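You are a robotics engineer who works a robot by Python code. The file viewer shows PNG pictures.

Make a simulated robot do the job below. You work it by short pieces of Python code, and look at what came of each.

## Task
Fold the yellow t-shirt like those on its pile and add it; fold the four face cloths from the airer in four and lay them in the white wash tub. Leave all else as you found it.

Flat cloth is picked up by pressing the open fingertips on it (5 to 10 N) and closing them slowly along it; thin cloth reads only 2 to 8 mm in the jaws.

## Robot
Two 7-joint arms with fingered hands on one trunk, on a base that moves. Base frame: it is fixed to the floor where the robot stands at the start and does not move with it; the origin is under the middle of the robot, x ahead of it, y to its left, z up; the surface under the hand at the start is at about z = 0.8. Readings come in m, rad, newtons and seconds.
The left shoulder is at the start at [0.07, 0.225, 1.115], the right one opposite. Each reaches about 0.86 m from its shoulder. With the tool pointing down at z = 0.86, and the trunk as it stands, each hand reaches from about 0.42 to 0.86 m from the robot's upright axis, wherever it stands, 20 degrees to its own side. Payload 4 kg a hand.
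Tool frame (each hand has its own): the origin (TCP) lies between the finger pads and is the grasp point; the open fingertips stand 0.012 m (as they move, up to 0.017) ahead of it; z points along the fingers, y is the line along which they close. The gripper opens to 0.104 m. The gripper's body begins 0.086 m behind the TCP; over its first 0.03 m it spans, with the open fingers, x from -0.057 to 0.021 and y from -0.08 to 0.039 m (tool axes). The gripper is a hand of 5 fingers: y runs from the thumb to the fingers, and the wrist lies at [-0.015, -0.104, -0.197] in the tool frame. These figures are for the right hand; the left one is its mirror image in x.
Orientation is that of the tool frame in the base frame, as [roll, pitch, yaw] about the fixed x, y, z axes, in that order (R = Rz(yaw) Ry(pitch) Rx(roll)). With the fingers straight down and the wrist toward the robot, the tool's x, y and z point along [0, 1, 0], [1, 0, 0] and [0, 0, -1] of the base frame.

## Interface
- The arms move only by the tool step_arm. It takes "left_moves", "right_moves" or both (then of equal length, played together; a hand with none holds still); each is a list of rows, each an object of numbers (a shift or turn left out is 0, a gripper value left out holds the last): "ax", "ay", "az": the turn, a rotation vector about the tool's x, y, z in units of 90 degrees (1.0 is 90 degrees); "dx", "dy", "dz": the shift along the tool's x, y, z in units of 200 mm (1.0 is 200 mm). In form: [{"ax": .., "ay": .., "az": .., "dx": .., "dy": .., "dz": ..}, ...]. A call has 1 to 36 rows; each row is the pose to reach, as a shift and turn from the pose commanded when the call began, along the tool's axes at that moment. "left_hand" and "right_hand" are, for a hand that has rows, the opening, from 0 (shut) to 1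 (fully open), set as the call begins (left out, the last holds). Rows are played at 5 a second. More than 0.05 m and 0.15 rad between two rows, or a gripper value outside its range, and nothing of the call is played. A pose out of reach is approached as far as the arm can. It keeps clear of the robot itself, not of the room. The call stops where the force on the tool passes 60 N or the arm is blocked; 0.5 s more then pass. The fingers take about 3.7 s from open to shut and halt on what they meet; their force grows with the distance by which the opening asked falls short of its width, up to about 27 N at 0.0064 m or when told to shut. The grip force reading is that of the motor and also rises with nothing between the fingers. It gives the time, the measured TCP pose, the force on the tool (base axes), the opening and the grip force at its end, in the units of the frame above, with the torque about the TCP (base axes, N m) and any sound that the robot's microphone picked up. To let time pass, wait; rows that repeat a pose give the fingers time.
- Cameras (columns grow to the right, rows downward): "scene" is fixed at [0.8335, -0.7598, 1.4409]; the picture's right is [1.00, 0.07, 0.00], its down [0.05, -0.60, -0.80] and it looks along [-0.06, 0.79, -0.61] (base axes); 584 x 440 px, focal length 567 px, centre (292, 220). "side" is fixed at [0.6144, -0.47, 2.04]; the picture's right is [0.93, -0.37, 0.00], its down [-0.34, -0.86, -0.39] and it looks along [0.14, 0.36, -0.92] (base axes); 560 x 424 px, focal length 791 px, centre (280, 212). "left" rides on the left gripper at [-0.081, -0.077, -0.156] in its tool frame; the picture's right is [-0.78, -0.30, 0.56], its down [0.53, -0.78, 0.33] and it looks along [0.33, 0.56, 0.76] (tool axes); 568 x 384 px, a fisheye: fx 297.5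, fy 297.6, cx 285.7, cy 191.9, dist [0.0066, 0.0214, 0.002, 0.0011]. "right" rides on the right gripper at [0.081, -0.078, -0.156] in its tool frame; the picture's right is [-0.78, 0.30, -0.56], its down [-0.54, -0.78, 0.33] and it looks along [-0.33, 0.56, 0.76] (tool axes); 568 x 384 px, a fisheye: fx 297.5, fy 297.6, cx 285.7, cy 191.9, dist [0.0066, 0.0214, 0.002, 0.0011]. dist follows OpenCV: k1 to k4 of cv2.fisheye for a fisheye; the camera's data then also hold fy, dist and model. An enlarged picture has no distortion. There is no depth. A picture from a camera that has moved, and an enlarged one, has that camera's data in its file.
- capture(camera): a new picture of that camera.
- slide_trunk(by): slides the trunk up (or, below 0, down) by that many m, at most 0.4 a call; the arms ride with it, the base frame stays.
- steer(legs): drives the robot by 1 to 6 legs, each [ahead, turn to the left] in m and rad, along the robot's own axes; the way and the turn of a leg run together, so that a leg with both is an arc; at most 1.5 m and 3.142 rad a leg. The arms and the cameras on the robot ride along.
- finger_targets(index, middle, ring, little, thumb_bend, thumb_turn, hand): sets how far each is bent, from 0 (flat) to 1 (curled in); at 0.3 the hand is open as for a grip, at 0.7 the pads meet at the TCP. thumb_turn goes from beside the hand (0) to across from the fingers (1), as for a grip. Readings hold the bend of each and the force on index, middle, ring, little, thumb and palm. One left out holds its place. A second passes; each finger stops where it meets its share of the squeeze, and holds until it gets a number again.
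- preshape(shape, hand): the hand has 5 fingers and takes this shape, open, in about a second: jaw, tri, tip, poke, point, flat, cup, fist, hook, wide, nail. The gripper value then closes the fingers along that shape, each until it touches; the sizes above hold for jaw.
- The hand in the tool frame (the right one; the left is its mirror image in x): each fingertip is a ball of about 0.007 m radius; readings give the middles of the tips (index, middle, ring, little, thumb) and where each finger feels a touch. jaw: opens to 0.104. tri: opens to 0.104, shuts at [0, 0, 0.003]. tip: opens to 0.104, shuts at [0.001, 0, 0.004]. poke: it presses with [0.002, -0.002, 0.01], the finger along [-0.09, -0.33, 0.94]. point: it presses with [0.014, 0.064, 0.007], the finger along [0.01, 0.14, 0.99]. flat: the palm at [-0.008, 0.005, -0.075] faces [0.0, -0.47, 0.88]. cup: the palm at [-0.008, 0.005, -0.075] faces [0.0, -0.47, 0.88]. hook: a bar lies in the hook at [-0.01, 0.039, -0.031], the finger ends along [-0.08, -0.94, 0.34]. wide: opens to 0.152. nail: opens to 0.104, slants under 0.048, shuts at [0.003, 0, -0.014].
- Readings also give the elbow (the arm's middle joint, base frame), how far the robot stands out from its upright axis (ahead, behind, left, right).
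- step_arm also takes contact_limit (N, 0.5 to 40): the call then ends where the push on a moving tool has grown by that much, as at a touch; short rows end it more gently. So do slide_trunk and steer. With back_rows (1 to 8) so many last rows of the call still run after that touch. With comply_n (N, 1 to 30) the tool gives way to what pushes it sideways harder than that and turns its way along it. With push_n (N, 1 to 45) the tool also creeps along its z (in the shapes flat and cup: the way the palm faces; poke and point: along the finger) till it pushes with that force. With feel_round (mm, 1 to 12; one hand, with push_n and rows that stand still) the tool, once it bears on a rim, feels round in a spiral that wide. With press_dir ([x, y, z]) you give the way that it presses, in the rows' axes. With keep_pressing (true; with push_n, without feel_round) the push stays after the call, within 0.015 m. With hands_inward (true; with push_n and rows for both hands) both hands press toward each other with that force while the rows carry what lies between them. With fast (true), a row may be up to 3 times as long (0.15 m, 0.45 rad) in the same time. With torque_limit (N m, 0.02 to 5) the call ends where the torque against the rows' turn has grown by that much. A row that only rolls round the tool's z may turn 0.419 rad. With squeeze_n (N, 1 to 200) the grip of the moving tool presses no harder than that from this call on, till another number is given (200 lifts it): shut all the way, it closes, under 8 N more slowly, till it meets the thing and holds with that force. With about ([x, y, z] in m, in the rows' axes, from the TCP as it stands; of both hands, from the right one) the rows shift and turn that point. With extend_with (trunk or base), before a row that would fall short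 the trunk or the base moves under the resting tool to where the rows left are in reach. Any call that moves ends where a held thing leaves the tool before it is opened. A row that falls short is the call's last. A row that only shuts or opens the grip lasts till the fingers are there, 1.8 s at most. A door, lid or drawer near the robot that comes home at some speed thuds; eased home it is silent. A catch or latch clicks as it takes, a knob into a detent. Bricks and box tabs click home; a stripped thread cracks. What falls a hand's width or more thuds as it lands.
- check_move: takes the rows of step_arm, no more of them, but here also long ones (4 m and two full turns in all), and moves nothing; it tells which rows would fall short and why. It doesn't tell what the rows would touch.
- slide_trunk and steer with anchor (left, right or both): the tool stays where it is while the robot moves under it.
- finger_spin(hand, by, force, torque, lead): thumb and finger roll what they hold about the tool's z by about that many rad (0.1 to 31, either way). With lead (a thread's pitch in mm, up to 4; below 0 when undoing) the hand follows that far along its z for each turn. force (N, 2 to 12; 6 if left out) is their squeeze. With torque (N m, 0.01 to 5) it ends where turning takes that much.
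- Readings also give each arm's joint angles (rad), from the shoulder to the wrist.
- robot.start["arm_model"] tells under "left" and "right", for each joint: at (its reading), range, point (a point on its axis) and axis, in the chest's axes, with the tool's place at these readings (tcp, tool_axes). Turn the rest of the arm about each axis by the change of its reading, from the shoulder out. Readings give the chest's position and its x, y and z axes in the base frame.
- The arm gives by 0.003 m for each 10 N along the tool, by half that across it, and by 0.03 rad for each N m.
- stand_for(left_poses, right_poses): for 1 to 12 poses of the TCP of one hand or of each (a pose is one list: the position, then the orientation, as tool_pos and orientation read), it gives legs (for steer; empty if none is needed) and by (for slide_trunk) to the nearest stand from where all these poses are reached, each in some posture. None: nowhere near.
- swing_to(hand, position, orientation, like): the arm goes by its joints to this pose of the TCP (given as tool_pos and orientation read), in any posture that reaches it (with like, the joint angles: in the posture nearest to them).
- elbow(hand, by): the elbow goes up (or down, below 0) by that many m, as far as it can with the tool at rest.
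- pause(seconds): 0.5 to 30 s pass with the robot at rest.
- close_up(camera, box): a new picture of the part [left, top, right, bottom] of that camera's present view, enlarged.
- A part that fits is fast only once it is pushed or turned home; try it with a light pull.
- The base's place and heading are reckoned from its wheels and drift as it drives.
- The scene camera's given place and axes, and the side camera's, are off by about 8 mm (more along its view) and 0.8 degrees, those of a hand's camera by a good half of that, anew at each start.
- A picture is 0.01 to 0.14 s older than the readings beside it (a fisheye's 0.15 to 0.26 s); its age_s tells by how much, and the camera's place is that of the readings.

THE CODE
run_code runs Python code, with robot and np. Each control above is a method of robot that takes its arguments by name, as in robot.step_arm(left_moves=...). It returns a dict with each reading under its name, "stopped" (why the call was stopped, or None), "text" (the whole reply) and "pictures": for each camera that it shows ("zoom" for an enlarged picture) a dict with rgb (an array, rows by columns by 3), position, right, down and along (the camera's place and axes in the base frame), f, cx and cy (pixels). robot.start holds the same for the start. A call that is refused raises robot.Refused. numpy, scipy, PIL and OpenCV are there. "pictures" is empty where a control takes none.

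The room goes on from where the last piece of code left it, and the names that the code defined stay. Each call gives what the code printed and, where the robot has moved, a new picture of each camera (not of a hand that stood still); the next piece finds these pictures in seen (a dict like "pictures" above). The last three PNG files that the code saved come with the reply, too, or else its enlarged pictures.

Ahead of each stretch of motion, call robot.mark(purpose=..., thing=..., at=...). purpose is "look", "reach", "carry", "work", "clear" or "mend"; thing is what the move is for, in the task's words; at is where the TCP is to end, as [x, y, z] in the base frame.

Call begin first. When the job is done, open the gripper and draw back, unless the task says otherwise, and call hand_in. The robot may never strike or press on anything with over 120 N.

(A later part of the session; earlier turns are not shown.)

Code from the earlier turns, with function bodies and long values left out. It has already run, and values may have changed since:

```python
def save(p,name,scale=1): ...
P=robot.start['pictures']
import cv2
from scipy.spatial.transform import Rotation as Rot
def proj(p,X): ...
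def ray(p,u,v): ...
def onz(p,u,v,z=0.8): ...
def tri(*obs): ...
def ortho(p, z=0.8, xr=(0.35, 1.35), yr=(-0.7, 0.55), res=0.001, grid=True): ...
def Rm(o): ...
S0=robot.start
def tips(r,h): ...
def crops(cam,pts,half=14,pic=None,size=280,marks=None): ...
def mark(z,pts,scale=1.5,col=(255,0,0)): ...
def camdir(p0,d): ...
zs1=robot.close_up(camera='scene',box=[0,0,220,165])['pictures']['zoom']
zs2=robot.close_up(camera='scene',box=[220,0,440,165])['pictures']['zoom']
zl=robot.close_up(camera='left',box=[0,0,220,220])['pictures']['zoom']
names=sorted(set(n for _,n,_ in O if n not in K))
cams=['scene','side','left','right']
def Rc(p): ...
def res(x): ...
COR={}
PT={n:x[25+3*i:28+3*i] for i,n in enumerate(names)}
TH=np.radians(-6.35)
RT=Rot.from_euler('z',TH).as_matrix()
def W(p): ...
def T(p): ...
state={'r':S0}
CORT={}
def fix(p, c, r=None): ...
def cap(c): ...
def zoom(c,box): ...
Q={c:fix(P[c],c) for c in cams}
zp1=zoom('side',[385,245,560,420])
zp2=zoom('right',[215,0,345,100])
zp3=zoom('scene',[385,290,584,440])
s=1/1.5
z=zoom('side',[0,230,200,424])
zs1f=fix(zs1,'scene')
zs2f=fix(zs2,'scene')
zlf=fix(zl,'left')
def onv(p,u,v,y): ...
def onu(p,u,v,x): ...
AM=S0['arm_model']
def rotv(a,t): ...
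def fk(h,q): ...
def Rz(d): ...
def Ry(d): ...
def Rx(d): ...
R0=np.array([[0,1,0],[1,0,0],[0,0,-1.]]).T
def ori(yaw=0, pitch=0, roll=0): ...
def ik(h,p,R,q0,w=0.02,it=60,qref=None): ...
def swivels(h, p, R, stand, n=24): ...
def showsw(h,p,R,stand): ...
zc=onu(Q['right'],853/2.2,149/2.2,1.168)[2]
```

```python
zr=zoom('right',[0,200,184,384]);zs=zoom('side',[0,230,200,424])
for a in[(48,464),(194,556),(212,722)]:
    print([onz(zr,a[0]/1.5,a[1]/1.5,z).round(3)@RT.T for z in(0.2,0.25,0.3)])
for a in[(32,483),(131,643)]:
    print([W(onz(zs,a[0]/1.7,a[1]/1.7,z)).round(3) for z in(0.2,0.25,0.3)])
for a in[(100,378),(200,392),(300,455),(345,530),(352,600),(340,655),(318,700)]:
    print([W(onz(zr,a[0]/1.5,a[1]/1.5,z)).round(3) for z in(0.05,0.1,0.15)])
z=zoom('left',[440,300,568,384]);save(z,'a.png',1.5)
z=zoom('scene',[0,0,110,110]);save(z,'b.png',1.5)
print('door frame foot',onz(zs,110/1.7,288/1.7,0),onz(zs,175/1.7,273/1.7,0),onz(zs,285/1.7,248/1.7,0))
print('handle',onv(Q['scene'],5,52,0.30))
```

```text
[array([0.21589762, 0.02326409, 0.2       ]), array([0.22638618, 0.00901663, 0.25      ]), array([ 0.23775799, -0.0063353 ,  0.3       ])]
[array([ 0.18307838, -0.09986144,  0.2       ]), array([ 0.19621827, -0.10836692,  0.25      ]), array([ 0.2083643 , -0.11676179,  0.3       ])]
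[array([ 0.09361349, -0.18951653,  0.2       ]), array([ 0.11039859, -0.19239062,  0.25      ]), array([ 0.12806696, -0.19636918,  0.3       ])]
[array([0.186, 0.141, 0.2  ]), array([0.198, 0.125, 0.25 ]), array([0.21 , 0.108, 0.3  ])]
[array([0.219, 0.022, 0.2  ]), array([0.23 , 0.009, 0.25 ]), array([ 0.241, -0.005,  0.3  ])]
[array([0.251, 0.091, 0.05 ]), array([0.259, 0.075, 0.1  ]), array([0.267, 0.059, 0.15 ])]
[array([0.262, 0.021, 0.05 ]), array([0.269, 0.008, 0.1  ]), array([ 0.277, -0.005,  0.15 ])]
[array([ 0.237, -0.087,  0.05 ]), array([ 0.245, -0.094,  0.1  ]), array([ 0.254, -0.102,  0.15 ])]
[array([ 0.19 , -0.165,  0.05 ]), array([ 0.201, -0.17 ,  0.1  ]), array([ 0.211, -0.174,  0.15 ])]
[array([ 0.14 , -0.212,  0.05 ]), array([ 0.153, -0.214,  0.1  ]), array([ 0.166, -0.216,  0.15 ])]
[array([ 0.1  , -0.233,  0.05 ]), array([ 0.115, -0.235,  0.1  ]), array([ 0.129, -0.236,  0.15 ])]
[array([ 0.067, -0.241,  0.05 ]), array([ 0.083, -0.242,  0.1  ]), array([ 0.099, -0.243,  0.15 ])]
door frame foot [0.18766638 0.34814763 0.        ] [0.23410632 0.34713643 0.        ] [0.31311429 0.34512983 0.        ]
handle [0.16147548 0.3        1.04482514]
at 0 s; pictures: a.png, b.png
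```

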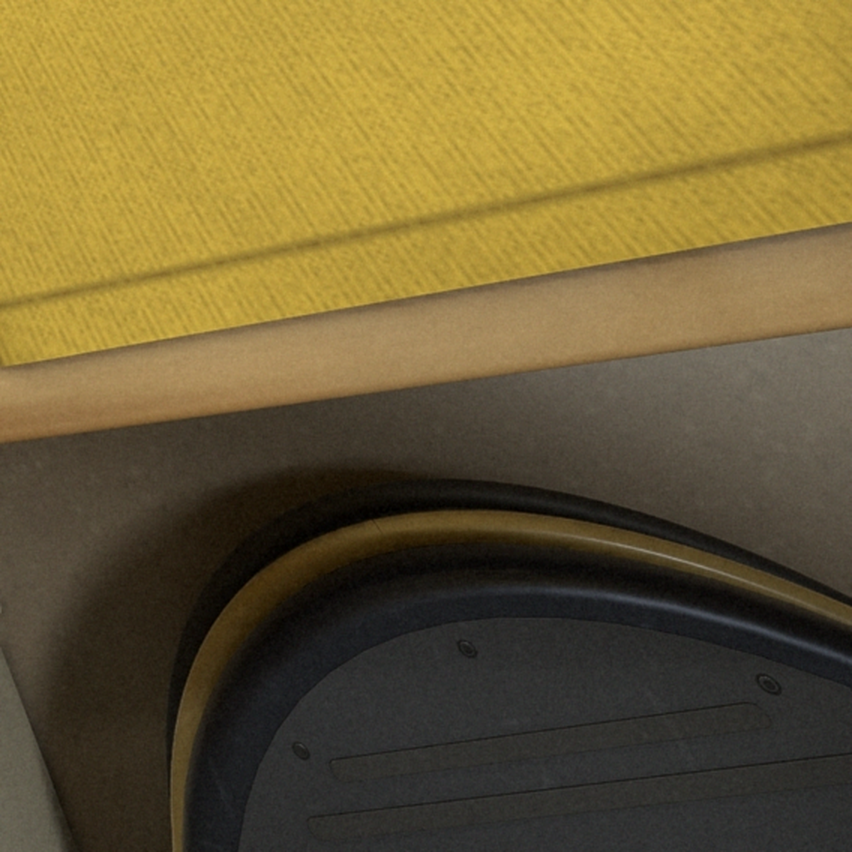

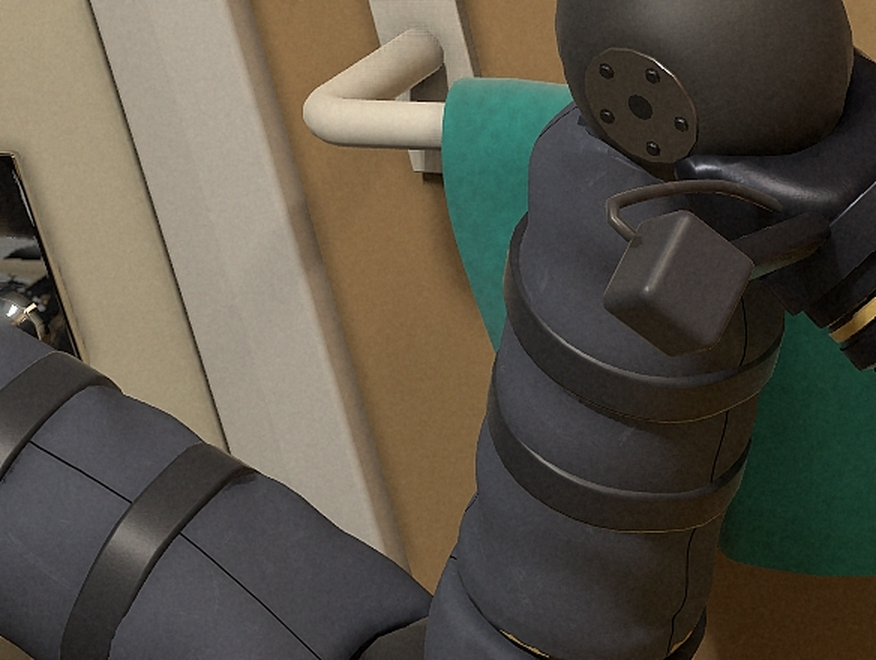

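```python
SG={'left':1,'right':-1}
Z0={h:fk(h,np.zeros(7)) for h in SG}
WT={h:Z0[h][1].T@(Z0[h][2][5]-Z0[h][0]) for h in SG}   # wrist in tool frame
LO,HI=np.array(AM['left']['range']).T
def postures(h,p,R,stand,N=72):
    s=SG[h];Rb=Rz(stand[2]);c=np.array([stand[0],stand[1],stand[3]])
    pc=Rb.T@(np.array(p)-c);Rt=Rb.T@R;S=np.array([0.07,s*0.225,0]);w=pc+Rt@WT[h]-S;d=np.linalg.norm(w)
    l1=np.hypot(.02,.33);l2=np.hypot(.02,.31);cs=(d*d-l1*l1-l2*l2)/(2*l1*l2)
    if abs(cs)>1: return np.zeros((0,7)),np.zeros((0,3)),np.zeros(0)
    q4=np.arccos(cs)+np.arctan2(.02,.33)+np.arctan2(.02,.31)
    e=np.array([.02,0,-.33]);R4=Ry(-np.degrees(q4));w0=e+R4@np.array([-.02,0,-.31])
    A=Rot.align_vectors([w/d],[w0/d])[0]
    R3=Rot.from_rotvec(np.outer(np.linspace(-np.pi,np.pi,N,endpoint=False),w/d))*A
    eu=R3.as_euler('YXZ');Rw=(R3*Rot.from_matrix(R4)).inv()*Rot.from_matrix(Rt@Z0[h][1].T);ew=Rw.as_euler('ZYZ')
    wrap=lambda a:(a+np.pi)%(2*np.pi)-np.pi
    Qs=[];E=[];El=R3.apply(e)+S
    for f1 in(0,1):
        a=eu if not f1 else np.c_[eu[:,0]+np.pi,np.pi-eu[:,1],eu[:,2]+np.pi]
        for f2 in(0,1):
            b=ew if not f2 else np.c_[ew[:,0]+np.pi,-ew[:,1],ew[:,2]+np.pi]
            Qs.append(wrap(np.c_[-a[:,0],s*a[:,1],s*a[:,2],np.full(N,q4),s*b[:,0],-b[:,1],s*b[:,2]]));E.append(El)
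    Qs=np.vstack(Qs);E=np.vstack(E);m=np.minimum(Qs-LO,HI-Qs).min(1);k=m>0.0
    return Qs[k],E[k]@Rb.T+c,m[k]
def spheres(h,p,R,E,stand):
    s=SG[h];S=Rz(stand[2])@np.array([0.07,s*0.225,0])+np.array([stand[0],stand[1],stand[3]]);p=np.array(p);Wp=p+R@WT[h]
    pts=[S+(E-S)*t for t in np.linspace(0,1,6)]+[E+(Wp-E)*t for t in np.linspace(0.15,1,7)];rad=[0.06,0.055,0.055,0.055,0.055,0.055]+[0.05,0.05,0.047,0.045,0.042,0.042,0.045]
    for q,r in [((0.015,-0.06,-0.14),0.04),((0.015,-0.03,-0.11),0.04),((0.015,0.01,-0.085),0.04),((-0.081,-0.077,-0.156),0.026),((0.02,0.025,-0.04),0.033),((0,-0.04,-0.05),0.02)]:
        pts.append(p+R@(np.array(q)*[s,1,1]));rad.append(r)
    return np.array(pts),np.array(rad)
def boxd(P_,lo,hi):
    return np.linalg.norm(np.maximum(np.maximum(np.array(lo)-P_,P_-np.array(hi)),0),axis=-1)
ROOM={'wall':([-2,0.345,0],[2,1,3]),'rail':([0.28,0.262,0.98],[0.95,0.4,1.135]),'rail2':([0.28,0.262,1.25],[0.95,0.4,1.5]),'table':([0.455,-0.38,0.7],[1.2,0.35,0.8]),'counter':([0.56,-2,0],[1.2,-0.39,0.91]),'bowl':([0.88,-0.8,0],[1.2,-0.47,1.02]),'back':([1.165,-2,0],[2,1,3]),'tub':([0.948,-0.037,0.8],[1.16,0.272,0.863])}
def roomclear(pts,rad,skip=(),nh=2):
    best=(9,'')
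    for n,(lo,hi) in ROOM.items():
        if n in skip: continue
        d=(boxd(pts,lo,hi)-rad)[:len(rad)-nh]
        if d.min()<best[0]: best=(round(float(d.min()),3),n+str(int(d.argmin())))
    return best
def pair(pl,Rl,pr,Rr,stand,skip=()):
    A={}
    for h,p,R in(('left',pl,Rl),('right',pr,Rr)):
        q,E,m=postures(h,p,R,stand,36);L=[]
        for i in range(len(q)):
            if m[i]<0.05: continue
            sp=spheres(h,p,R,E[i],stand);rc=roomclear(*sp,skip)
            if rc[0]>0.01: L.append((q[i],E[i],sp))
        if not L: return h+' none'
        A[h]=L
    best=(-9,)
    for a in A['left']:
        for b in A['right']:
            d=(np.linalg.norm(a[2][0][:,None]-b[2][0][None],axis=-1)-a[2][1][:,None]-b[2][1][None]).min()
            if d>best[0]: best=(round(float(d),3),a[1].round(2),b[1].round(2))
    return best+(len(A['left']),len(A['right']))
q,E,m=postures('left',T(S0['left_tool_pos']),RT.T@Rm(S0['left_orientation']),(0.002,0,6.35,1.115));i=np.abs(q-S0['left_joint angles']).sum(1).argmin();print(q[i],W(E[i]))
VC=-0.034
for stand in[(0.16,-0.15,25,1.2),(0.16,-0.12,30,1.2),(0.16,-0.12,15,1.2),(0.16,-0.15,0,1.25)]:
    print('STAND',stand)
    print(' L fold, right far:',pair([0.5,VC+.157,.81],ori(0),[0.792,VC+.235,.81],ori(40),stand))
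    print('   end',pair([0.5,VC+.022,.825],ori(0,0,40),[0.792,VC-.055,.825],ori(20,0,45),stand))
    print(' L fold, left far:',pair([0.792,VC+.235,.81],ori(25),[0.5,VC+.157,.81],ori(60),stand))
    print('   end',pair([0.792,VC-.055,.825],ori(0,0,45),[0.5,VC+.022,.825],ori(60,20,30),stand))
    print(' R fold, right far:',pair([0.5,VC-.157,.81],ori(-20),[0.792,VC-.235,.81],ori(0),stand))
    print('   end',pair([0.5,VC-.022,.825],ori(-20,0,-40),[0.792,VC+.055,.825],ori(10,0,-40),stand))
```

```text
[ 0.90527386 -0.06733313 -0.27925336  1.73128194  0.00903858 -1.99954938
  0.29085869] [0.34255489 0.19707538 0.92704806]
STAND (0.16, -0.15, 25, 1.2)
 L fold, right far: (0.134, array([0.15, 0.  , 0.88]), array([ 0.56, -0.11,  1.13]), 7, 24)
   end (0.196, array([0.45, 0.12, 1.16]), array([ 0.55, -0.49,  1.04]), 12, 27)
 L fold, left far: (0.116, array([0.43, 0.21, 1.18]), array([ 0.56, -0.11,  1.27]), 9, 27)
   end left none
 R fold, right far: (0.146, array([ 0.14, -0.03,  0.89]), array([ 0.6 , -0.5 ,  1.21]), 19, 23)
   end (0.115, array([0.17, 0.24, 0.91]), array([ 0.57, -0.12,  1.17]), 11, 26)
STAND (0.16, -0.12, 30, 1.2)
 L fold, right far: (0.134, array([0.14, 0.01, 0.89]), array([ 0.61, -0.11,  1.19]), 7, 27)
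   end (0.165, array([0.42, 0.16, 1.11]), array([ 0.55, -0.48,  1.06]), 11, 37)
 L fold, left far: (0.109, array([0.42, 0.2 , 1.17]), array([ 0.62, -0.12,  1.24]), 7, 25)
   end left none
 R fold, right far: (0.144, array([0.16, 0.  , 0.89]), array([ 0.58, -0.5 ,  1.2 ]), 16, 35)
   end (0.122, array([0.16, 0.03, 0.88]), array([ 0.62, -0.11,  1.19]), 9, 28)
STAND (0.16, -0.12, 15, 1.2)
 L fold, right far: right none
   end (0.203, array([ 0.12, -0.01,  0.9 ]), array([ 0.59, -0.43,  1.17]), 13, 26)
 L fold, left far: (-0.001, array([0.38, 0.18, 0.96]), array([ 0.52, -0.28,  0.97]), 5, 26)
   end left none
 R fold, right far: (0.146, array([ 0.14, -0.02,  0.9 ]), array([ 0.57, -0.48,  1.22]), 21, 24)
   end (0.104, array([0.18, 0.25, 0.9 ]), array([ 0.54, -0.12,  1.14]), 9, 20)
STAND (0.16, -0.15, 0, 1.25)
 L fold, right far: right none
   end (0.203, array([0.55, 0.05, 1.19]), array([ 0.52, -0.42,  1.1 ]), 16, 25)
 L fold, left far: (0.112, array([0.55, 0.01, 1.23]), array([ 0.44, -0.28,  1.01]), 13, 16)
   end (0.088, array([ 0.53, -0.03,  1.17]), array([ 0.2 , -0.29,  0.93]), 24, 26)
 R fold, right far: (0.146, array([ 0.13, -0.02,  0.95]), array([ 0.55, -0.45,  1.23]), 22, 24)
   end right none
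at 0 s; pictures: none, as the robot has not moved
```

```python
from scipy.interpolate import PchipInterpolator,CubicSpline
from scipy.spatial.transform import Slerp,RotationSpline
ODO={'R':np.eye(3),'t':np.zeros(3)}   # true table = R @ T(told) + t
def Tt(p): return ODO['R']@T(p)+ODO['t']
def Wt(p): return W(ODO['R'].T@(np.asarray(p,float)-ODO['t']))
def TRt(R): return ODO['R']@RT.T@R
def WRt(R): return RT@ODO['R'].T@R
def pose(h,r=None):
    r=r or state['r'];return Tt(r[h+'_tool_pos']),TRt(Rm(r[h+'_orientation']))
def stand_now():
    r=state['r'];c=Tt(r['chest position']);ax=TRt(np.array(r['chest axes']).T)
    return (c[0],c[1],np.degrees(np.arctan2(ax[1,0],ax[0,0])),c[2])
def tipsT(h):
    p,R=pose(h);return p+np.array(state['r'][h+'_fingertips'])@R.T
def ypr(R):
    e=Rot.from_matrix(R@R0.T).as_euler('ZXY',degrees=True);return np.round([e[0],-e[2],e[1]],1)
def fix(p,c,r=None):
    dR,dt=CORT[c];q=dict(p)
    if c in('left','right'):
        Rt=Rm((r or state['r'])[c+'_orientation']);dR=Rt@dR@Rt.T;dt=Rt@dt
        q['position']=Tt(np.array(p['position'])+dt)
        for k in('right','down','along'): q[k]=TRt(dR@np.array(p[k]))
    else:
        q['position']=T(np.array(p['position'])+dt)
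        for k in('right','down','along'): q[k]=T(dR@np.array(p[k]))
    return q
CMD={h:(np.array(S0[h+'_tool_pos']),Rm(S0[h+'_orientation'])) for h in SG}
def report(r,hands=('left','right')):
    print('t',r['time_s'],'stopped:',r['stopped'],'stand',np.round(stand_now(),3))
    for h in hands:
        p,R=pose(h,r);print(' ',h,p.round(4),'ypr',ypr(R),'F',(RT.T@np.array(r[h+'_wrist_force'])).round(1),'w',r[h+'_grip_width'],'gf',r[h+'_grip_force'],'ff',r[h+'_finger forces'],'elbow',Tt(r[h+'_elbow']).round(3),'q',np.round(r[h+'_joint angles'],2))
    keys=[k for k in r if k not in S0]
    if keys: print('  extra',{k:r[k] for k in keys})
    for ln in r['text'].split('\n'):
        if ln.split(':')[0] not in r: print('  >',ln)
def took(r,resync=()):
    state['r']=r
    for h in resync: CMD[h]=(np.array(r[h+'_tool_pos']),Rm(r[h+'_orientation']))
    return r
def path(h,wps,s):
    p0,Rr=Tt(CMD[h][0]),TRt(CMD[h][1]);ps=[p0];Rs=[Rr]
    for p,R in wps: ps.append(np.array(ps[-1] if p is None else p,float));Rs.append(Rs[-1] if R is None else R)
    return np.array(ps),Rot.from_matrix(np.array(Rs))
def plan(wl=None,wr=None,v=0.18,w=0.6,ease=True,nmin=2,lin=False):
    D={h:path(h,wp,None) for h,wp in(('left',wl),('right',wr)) if wp}
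    seg=np.max([np.maximum(np.linalg.norm(np.diff(ps,axis=0),axis=1)/v,(Rs[1:]*Rs[:-1].inv()).magnitude()/w) for ps,Rs in D.values()],axis=0)+1e-3
    k=np.r_[0,np.cumsum(seg)];n=max(nmin,int(np.ceil(k[-1]*5*(1.15 if ease else 1))))
    while True:
        t=np.arange(n+1)/n
        if ease:
            a=min(0.3,2.5/n);vel=np.clip(np.minimum(t[:-1]+.5/n,1-t[:-1]-.5/n)/a,0,1);t=np.r_[0,np.cumsum(vel)]/vel.sum()
        s=np.clip(t*k[-1],0,k[-1]);out={};ok=True
        for h,(ps,Rs) in D.items():
            pp=np.stack([np.interp(s,k,ps[:,i]) for i in range(3)],1) if lin else PchipInterpolator(k,ps)(s)
            if len(ps)==2: pp=ps[0]+np.outer(s/k[-1],ps[1]-ps[0])
            RR=Slerp(k,Rs)(s)
            if np.linalg.norm(np.diff(pp,axis=0),axis=1).max()>0.048 or (RR[1:]*RR[:-1].inv()).magnitude().max()>0.146: ok=False
            out[h]=[(pp[i],RR[i].as_matrix()) for i in range(1,n+1)]
        if ok: return out
        n+=1
def rows(h,poses):
    p0,Rr=CMD[h];o=[]
    for p,R in poses:
        d=Rr.T@(Wt(p)-p0)/0.2;a=Rot.from_matrix(Rr.T@WRt(R)).as_rotvec()/(np.pi/2)
        o.append(dict(zip(['dx','dy','dz','ax','ay','az'],[float(round(x,5)) for x in(*d,*a)])))
    return o
def check(pl):
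    kw={}
    for h,ps in pl.items():
        if len(ps)>36: ps=[ps[i] for i in np.linspace(0,len(ps)-1,36).round().astype(int)]
        kw[h+'_moves']=rows(h,ps)
    print(len(ps),'rows:',robot.check_move(**kw)['text'])
def play(pl,lh=None,rh=None,quiet=False,**kw):
    n=len(next(iter(pl.values())));nc=int(np.ceil(n/36));cuts=np.linspace(0,n,nc+1).round().astype(int)
    for a,b in zip(cuts[:-1],cuts[1:]):
        k=dict(kw)
        for h,ps in pl.items(): k[h+'_moves']=rows(h,ps[a:b])
        if a==0:
            if lh is not None: k['left_hand']=float(lh)
            if rh is not None: k['right_hand']=float(rh)
        r=took(robot.step_arm(**k))
        for h,ps in pl.items():
            p,R=Wt(ps[b-1][0]),WRt(ps[b-1][1]);pm,Rme=np.array(r[h+'_tool_pos']),Rm(r[h+'_orientation'])
            if r['stopped'] or 'push_n' in kw or np.linalg.norm(pm-p)>0.008:
                da=Rot.from_matrix(R@Rme.T).magnitude()
                CMD[h]=(pm,R if da<0.03 else Rme)
            else: CMD[h]=(p,R)
        if r['stopped']: break
    if not quiet: report(r,tuple(pl))
    return r
def go(wl=None,wr=None,lh=None,rh=None,v=0.18,w=0.6,ease=True,nmin=2,lin=False,**kw):
    return play(plan(wl,wr,v,w,ease,nmin,lin),lh,rh,**kw)
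def mk(purpose,thing,at): robot.mark(purpose=purpose,thing=thing,at=[float(round(x,3)) for x in Wt(at)])
def steer(legs,**kw):
    r=took(robot.steer(legs=[[float(a),float(b)] for a,b in legs],**kw),('left','right'));report(r);return r
def trunk(by,**kw):
    r=took(robot.slide_trunk(by=float(by),**kw),('left','right'));report(r);return r
def simlegs(legs,st=None):
    u,v,hd=(st or stand_now())[:3];hd=np.radians(hd)
    for a,b in legs:
        L=a*np.sinc(b/2/np.pi);u+=L*np.cos(hd+b/2);v+=L*np.sin(hd+b/2);hd+=b
    return np.round([u,v,np.degrees(hd)],3)
legs=[[0.0,-1.08],[0.218,0.5]]
print(simlegs(legs))
mk('reach','yellow t-shirt',[0.782,0.195,0.81])
r=steer(legs)
```

```text
[  0.163  -0.142 -26.882]
t 5.2 stopped: None stand [  0.162  -0.147 -27.342   1.115]
  left [ 0.743  -0.3352  0.9854] ypr [-27.3   0.    0. ] F [0.7 1.6 0.8] w 0.1037 gf 0.2 ff [0.0, 0.1, 0.1, 0.0, 0.1, 0.0] elbow [ 0.557 -0.128  0.928] q [ 0.91 -0.07 -0.28  1.72  0.01 -2.    0.29]
  right [ 0.4508 -0.6845  1.0231] ypr [-27.3  -0.    0. ] F [ 2.3  1.4 -1.5] w 0.1037 gf 0.1 ff [0.0, 0.0, 0.0, 0.0, 0.0, 0.0] elbow [ 0.095 -0.703  1.054] q [ 0.98  1.17 -0.5   2.04 -1.96  1.63 -2.52]
at 5 s; pictures: scene, right, left, side
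```

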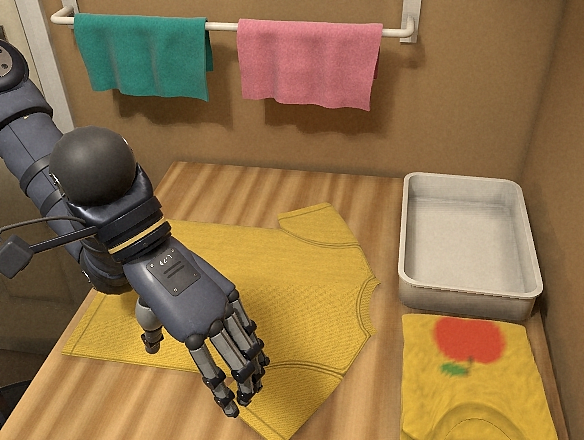

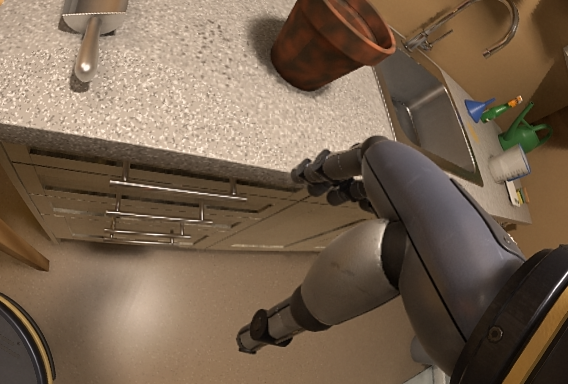

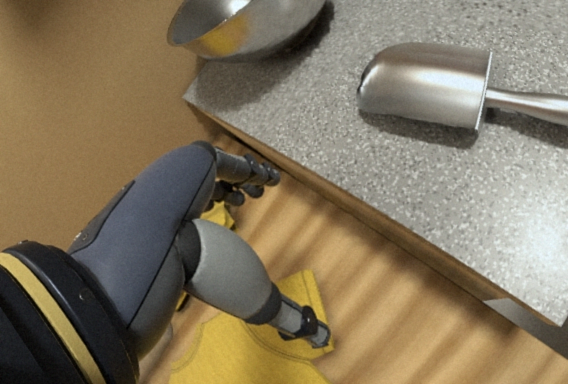

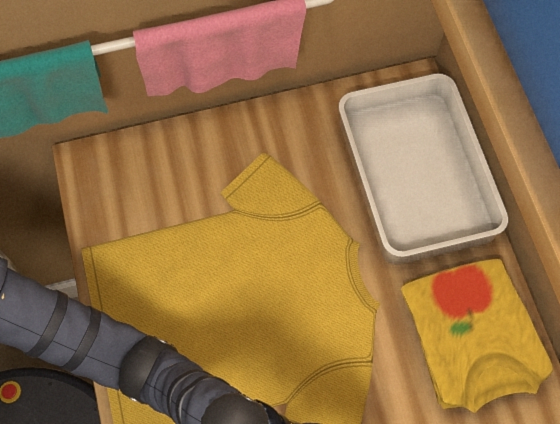

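```python
C={c:fix(seen[c],c) for c in seen}
z=zoom('right',[0,120,150,330]);save(z,'a.png',1.6)
print('leg foot',onz(C['right'],48,268,0),'pot foot',onz(C['right'],303,80,0.908),'scoop end',onz(C['right'],85,75,0.92),'scoop',onz(C['left'],360,95,0.91),onz(C['left'],480,135,0.91),'bowl foot',onz(C['left'],270,50,0.908))
print('counter corner',onz(C['left'],183,97,0.908))
save(ortho(C['left'],0.908,(0.5,1.3),(-1.0,-0.2),0.001),'b.png')
z=zoom('scene',[0,20,130,380]);save(z,'c.png',2)
```

```text
leg foot [ 0.5224419  -0.36815863  0.        ] pot foot [ 0.73684095 -0.82501951  0.908     ] scoop end [ 0.62959011 -0.53012985  0.92      ] scoop [ 0.82509564 -0.48963843  0.91      ] [ 0.6928243 -0.4943934  0.91     ] bowl foot [ 1.02542455 -0.52500754  0.908     ]
counter corner [ 1.19328377 -0.39342819  0.908     ]
at 5 s; pictures: a.png, b.png, c.png
```

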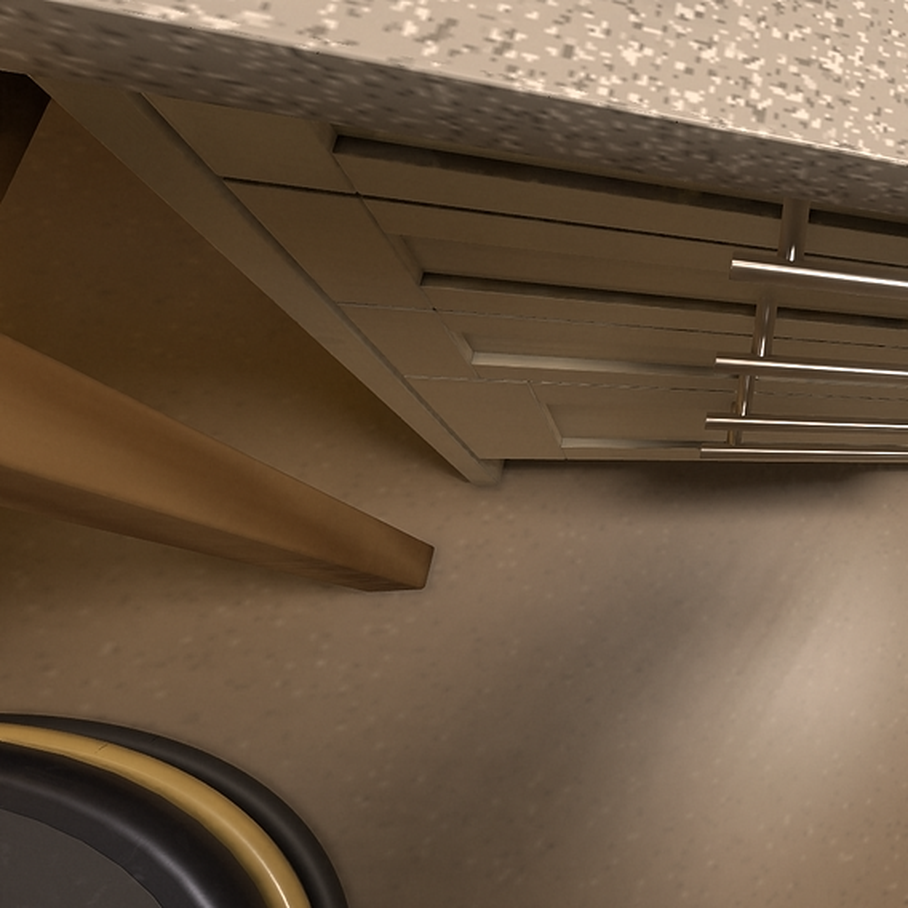

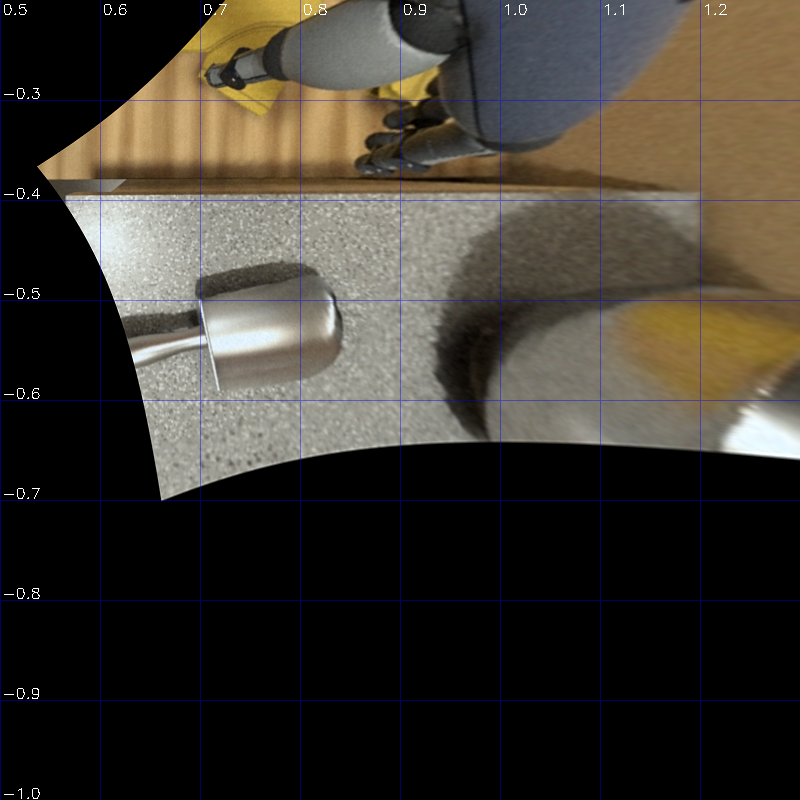

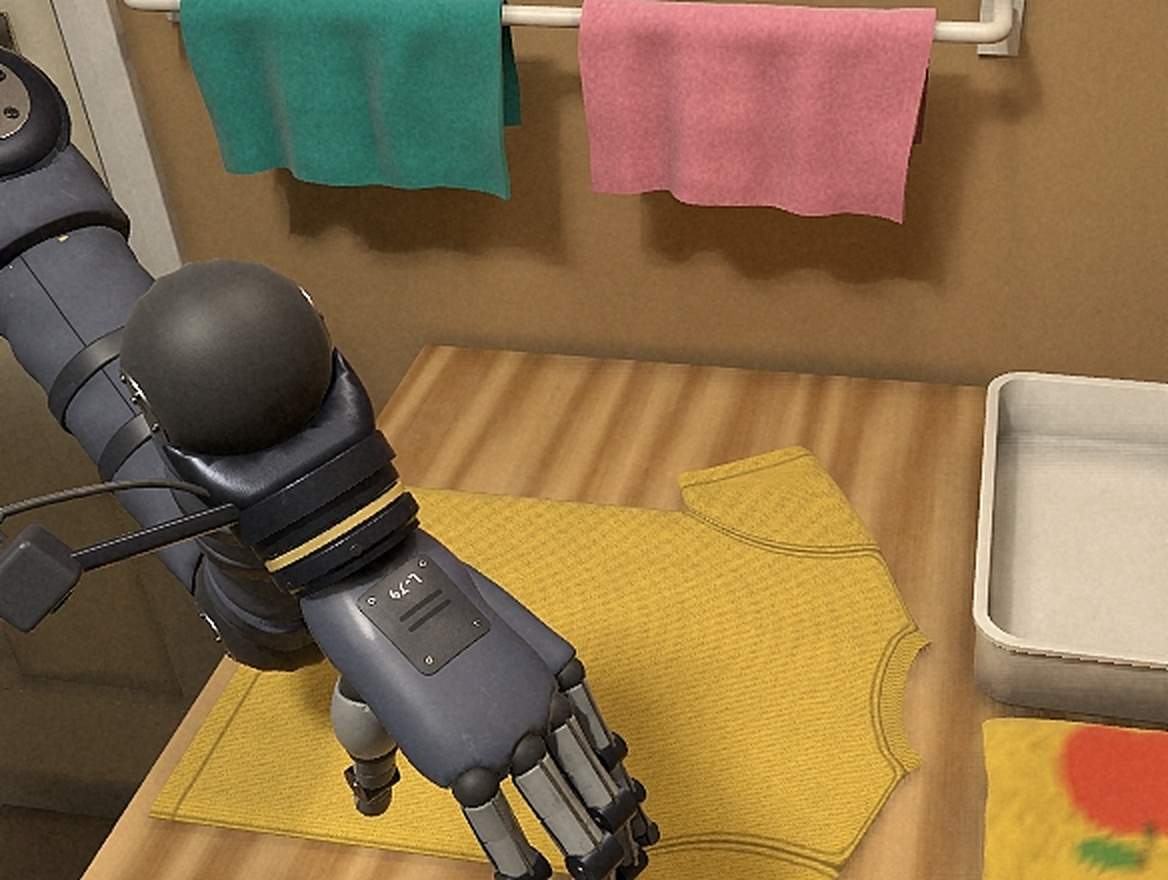

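```python
ROOM['scoop']=([0.6,-0.6,0],[0.85,-0.47,0.96]);ROOM['handle']=([0.02,0.28,1.02],[0.19,0.4,1.07])
mk('reach','yellow t-shirt',[0.505,0.118,0.81])
r=trunk(0.085)
for h in SG:
    r=took(robot.preshape(shape='tri',hand=h));print(h,r[h+'_fingertips'],r[h+'_bend'])
st=stand_now();dth=30-st[2];c=np.array([st[0],st[1],0])
def pre(p,R): return (c+Rz(-dth)@(np.array(p)-c),Rz(-dth)@R)
pl=plan(wl=[pre([0.505,0.11,0.93],ori(5))]);check(pl)
r=play(pl,lh=0.43)
print(r['left_fingertips'])
print('elbow after the turn',c+Rz(dth)@(Tt(r['left_elbow'])-c))
```

```text
t 6.8 stopped: None stand [  0.163  -0.147 -27.342   1.2  ]
  left [ 0.744  -0.3349  1.0693] ypr [-27.3   0.    0.1] F [ 0.6  1.7 -1.2] w 0.1037 gf 0.0 ff [0.0, 0.0, 0.0, 0.1, 0.0, 0.0] elbow [ 0.556 -0.128  1.012] q [ 0.9  -0.07 -0.28  1.73  0.   -1.99  0.29]
  right [ 0.4513 -0.6851  1.1072] ypr [-27.3  -0.1   0. ] F [ 0.4  1.3 -1.2] w 0.1037 gf 0.1 ff [0.0, 0.0, 0.0, 0.0, 0.0, 0.0] elbow [ 0.094 -0.703  1.138] q [ 0.98  1.17 -0.49  2.04 -1.96  1.63 -2.52]
left [[-0.009, 0.0586, 0.0029], [0.0088, 0.0591, 0.0047], [0.0252, -0.007, -0.0515], [0.0355, -0.0089, -0.0549], [0.0002, -0.0589, 0.0026]] [0.31, 0.3, 0.92, 0.92, 0.3, 0.97]
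right [[0.0085, 0.0578, 0.003], [-0.0085, 0.0579, 0.0034], [-0.0246, -0.0075, -0.0521], [-0.0363, -0.009, -0.055], [0.0003, -0.0581, 0.0029]] [0.31, 0.3, 0.93, 0.92, 0.3, 0.97]
8 rows: every row is in reach
left fingertips at the last pose, as now bent (base frame): [[0.549, -0.411, 0.928], [0.565, -0.403, 0.927], [0.545, -0.338, 0.986], [0.554, -0.331, 0.993], [0.496, -0.306, 0.929]]
t 10.6 stopped: None stand [  0.163  -0.147 -27.338   1.2  ]
  left [ 0.5632 -0.2962  0.9308] ypr [-52.4   0.1   0. ] F [-0.2  1.9 -1.1] w 0.0448 gf 0.0 ff [0.0, 0.1, 0.0, 0.1, 0.0, 0.0] elbow [0.514 0.033 0.927] q [ 0.48  0.34 -0.7   2.3   0.37 -1.79  0.52]
  extra {"left joints allow a turn about the tool's z of": [4.014, -0.349]}
[[-0.0089, 0.0293, 0.0038], [0.0079, 0.0296, 0.0038], [0.0249, -0.0072, -0.0548], [0.0351, -0.0083, -0.062], [0.0, -0.0301, 0.0025]]
elbow after the turn [0.20106333 0.2461605  0.927     ]
at 11 s; pictures: scene, right, left, side
```

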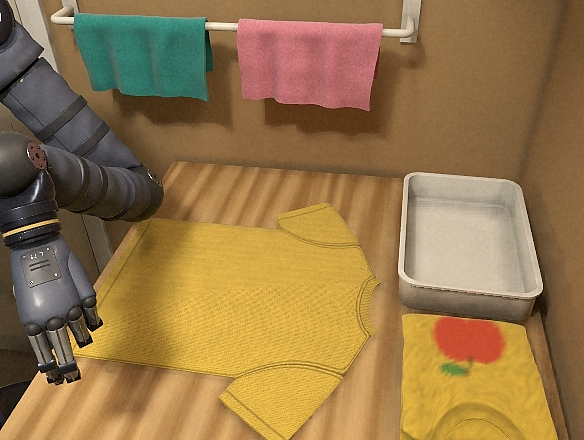

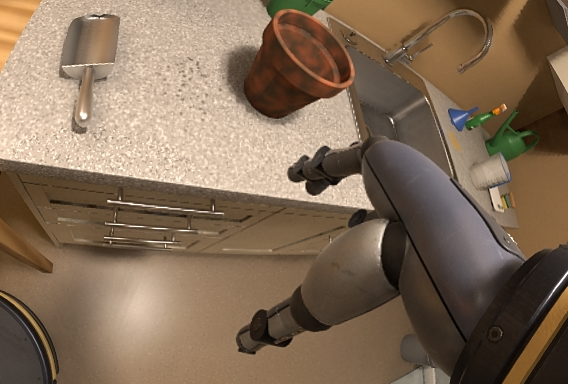

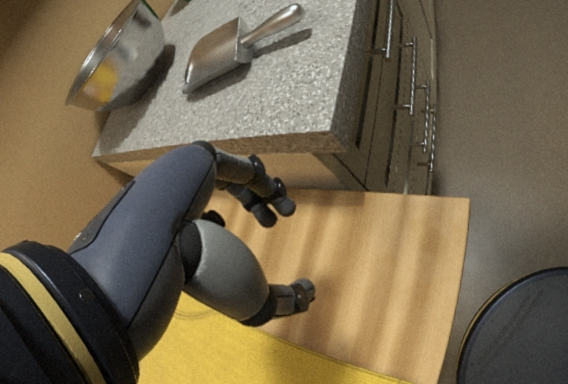

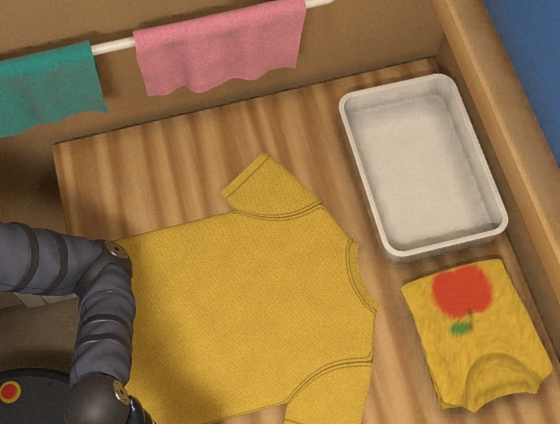

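```python
r=steer([[0,np.radians(30-stand_now()[2])]])
```

```text
t 13.9 stopped: None stand [ 0.163 -0.147 31.26   1.2  ]
  left [0.4995 0.1172 0.931 ] ypr [ 6.2  0.1 -0.1] F [-0.8  1.1 -1.2] w 0.0448 gf 0.1 ff [0.1, 0.1, 0.1, 0.1, 0.0, 0.0] elbow [0.194 0.247 0.927] q [ 0.48  0.33 -0.7   2.3   0.37 -1.79  0.52]
  right [ 0.7725 -0.1807  1.1079] ypr [31.3 -0.   0. ] F [ 0.3  1.9 -0.9] w 0.1021 gf 0.0 ff [0.0, 0.0, 0.0, 0.0, 0.0, 0.0] elbow [ 0.602 -0.494  1.138] q [ 0.99  1.17 -0.5   2.04 -1.96  1.63 -2.52]
at 14 s; pictures: scene, right, left, side
```

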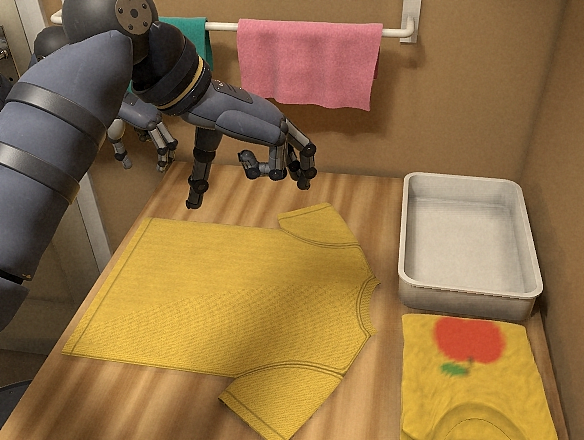

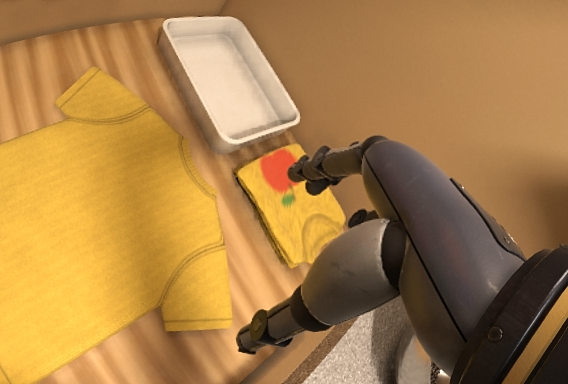

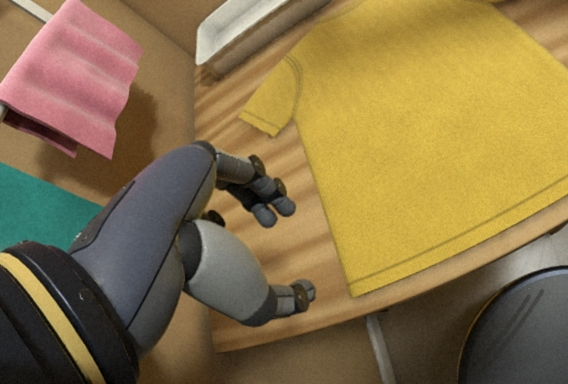

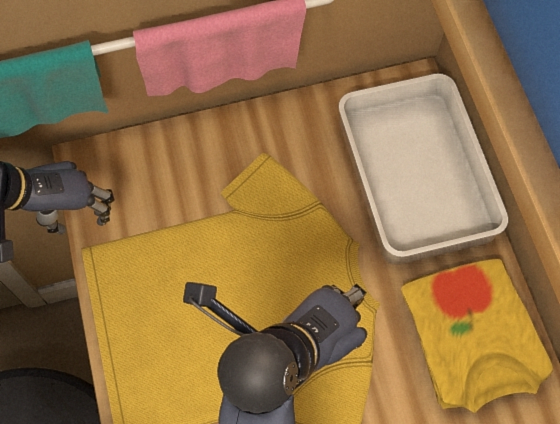

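```python
PTT={n:T(PT[n]) for n in PT}
def draw(im,pts,xr,yr,res,col=(255,0,0),closed=False,dots=False):
    q=np.array([[(p[0]-xr[0])/res,(yr[1]-p[1])/res] for p in pts]).round().astype(np.int32)
    if dots:
        for a in q: cv2.circle(im,tuple(int(b) for b in a),3,col,-1)
    else: cv2.polylines(im,[q],closed,col,1,cv2.LINE_AA)
    return im
TAB=[(0.4565,0.3382),(1.165,0.3395),(1.165,-0.3802),(0.4546,-0.3802)]
def view(p,z=0.802,xr=(0.4,1.2),yr=(-0.42,0.38),res=0.0008,pts=None):
    im=ortho(p,z,xr,yr,res);draw(im,TAB,xr,yr,res,(0,255,0),True)
    if pts is not None: draw(im,pts,xr,yr,res,dots=True)
    return im
sp=[PTT[n] for n in['hemL','pitL','slL1','slL2','colL','colR','slR2','slR1','pitR','hemR']]
save(view(cap('left'),pts=sp),'a.png');save(view(cap('right'),pts=sp),'b.png')
```

```text
at 14 s; pictures: a.png, b.png
```

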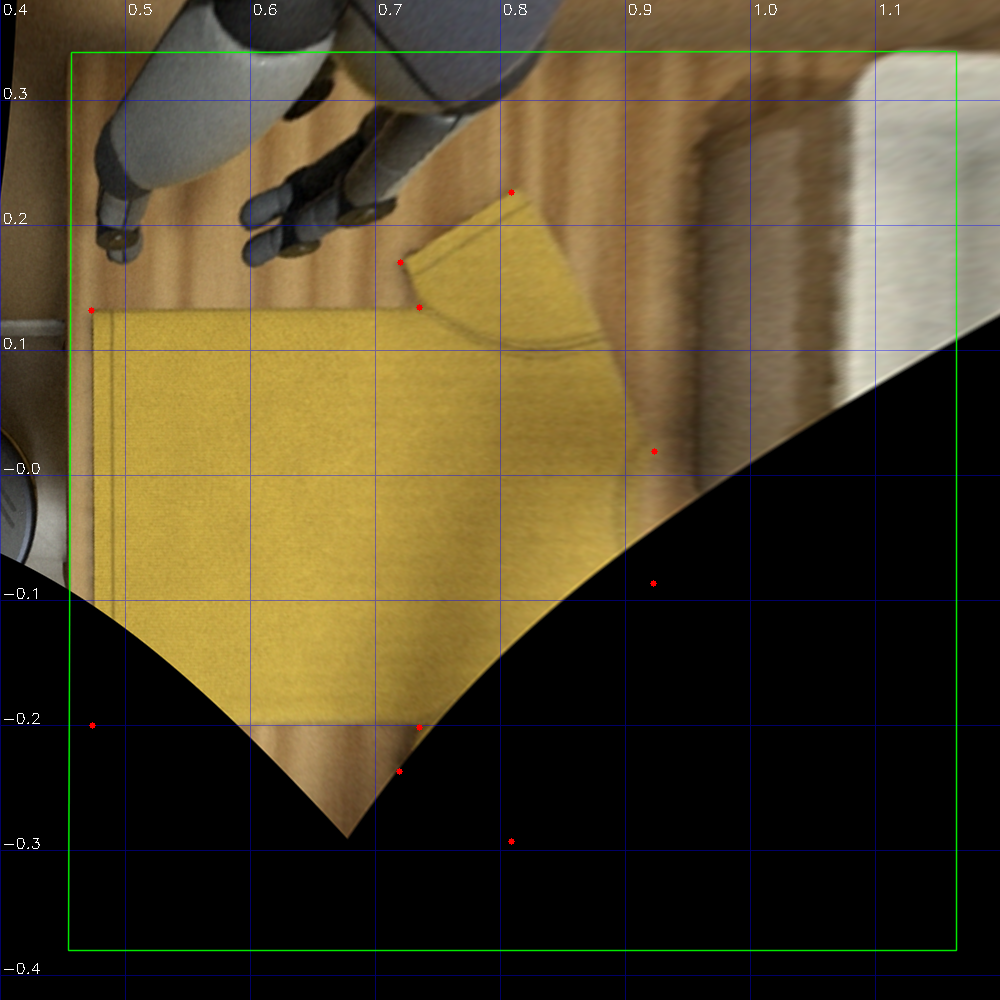

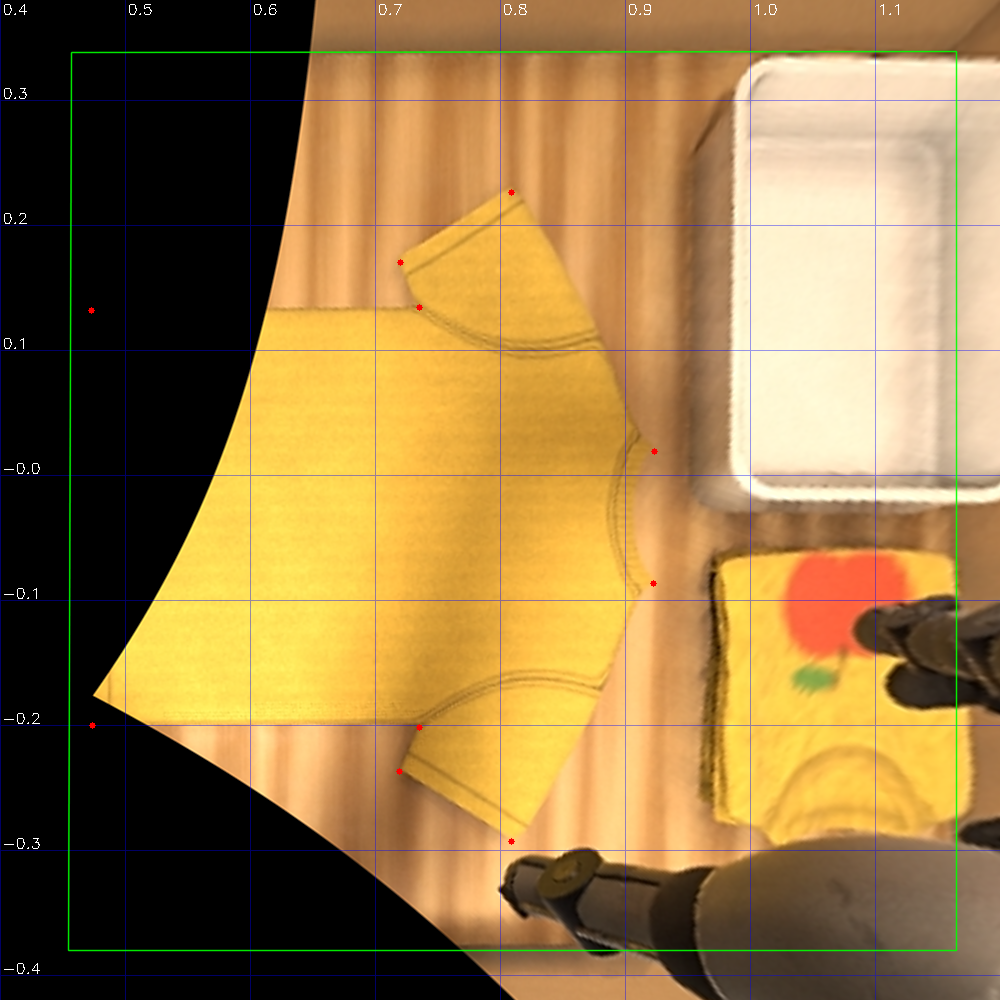

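```python
pL=np.array([0.511,0.118,0.822]);pR=np.array([0.7835,0.1945,0.822])
pl=plan(wl=[([0.504,0.118,0.88],ori(5,0.5)),(pL,ori(3,1))],wr=[([0.775,0.12,0.89],ori(32,1)),(pR,ori(32,1))],v=0.2)
check(pl)
mk('reach','yellow t-shirt',pR)
r=play(pl,lh=0.385,rh=0.385)
print(tipsT('left').round(3),tipsT('right').round(3))
```

```text
14 rows: every row is in reach
left fingertips at the last pose, as now bent (base frame): [[0.549, 0.05, 0.819], [0.551, 0.067, 0.819], [0.514, 0.086, 0.877], [0.514, 0.097, 0.884], [0.49, 0.062, 0.819]]
right fingertips at the last pose, as now bent (base frame): [[0.849, 0.14, 0.82], [0.857, 0.124, 0.819], [0.804, 0.08, 0.877], [0.808, 0.07, 0.884], [0.746, 0.08, 0.819]]
t 17.2 stopped: None stand [ 0.163 -0.147 31.242  1.2  ]
  left [0.5109 0.118  0.822 ] ypr [2.9 0.7 0.1] F [-2.8  0.8  0. ] w 0.0397 gf 0.0 ff [0.1, 0.0, 0.0, 0.1, 0.1, 0.1] elbow [0.134 0.239 0.911] q [ 0.3   0.42 -0.78  2.11  0.26 -1.39  0.45]
  right [0.7837 0.1944 0.8217] ypr [32.   1.   0.1] F [-1.3  1.  -0.5] w 0.0398 gf 0.1 ff [0.0, 0.1, 0.0, 0.0, 0.0, 0.0] elbow [ 0.609 -0.17   1.062] q [ 1.12  0.13 -1.32  0.95 -2.57  1.01 -2.19]
  extra {"left joints allow a turn about the tool's z of": [3.84, -1.222], "right joints allow a turn about the tool's z of": [0.873, -0.524]}
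[[0.538 0.111 0.818]
 [0.537 0.128 0.819]
 [0.502 0.142 0.877]
 [0.501 0.154 0.882]
 [0.483 0.116 0.818]] [[0.802 0.216 0.819]
 [0.812 0.201 0.818]
 [0.79  0.168 0.877]
 [0.795 0.159 0.883]
 [0.76  0.179 0.818]]
at 17 s; pictures: scene, right, left, side
```

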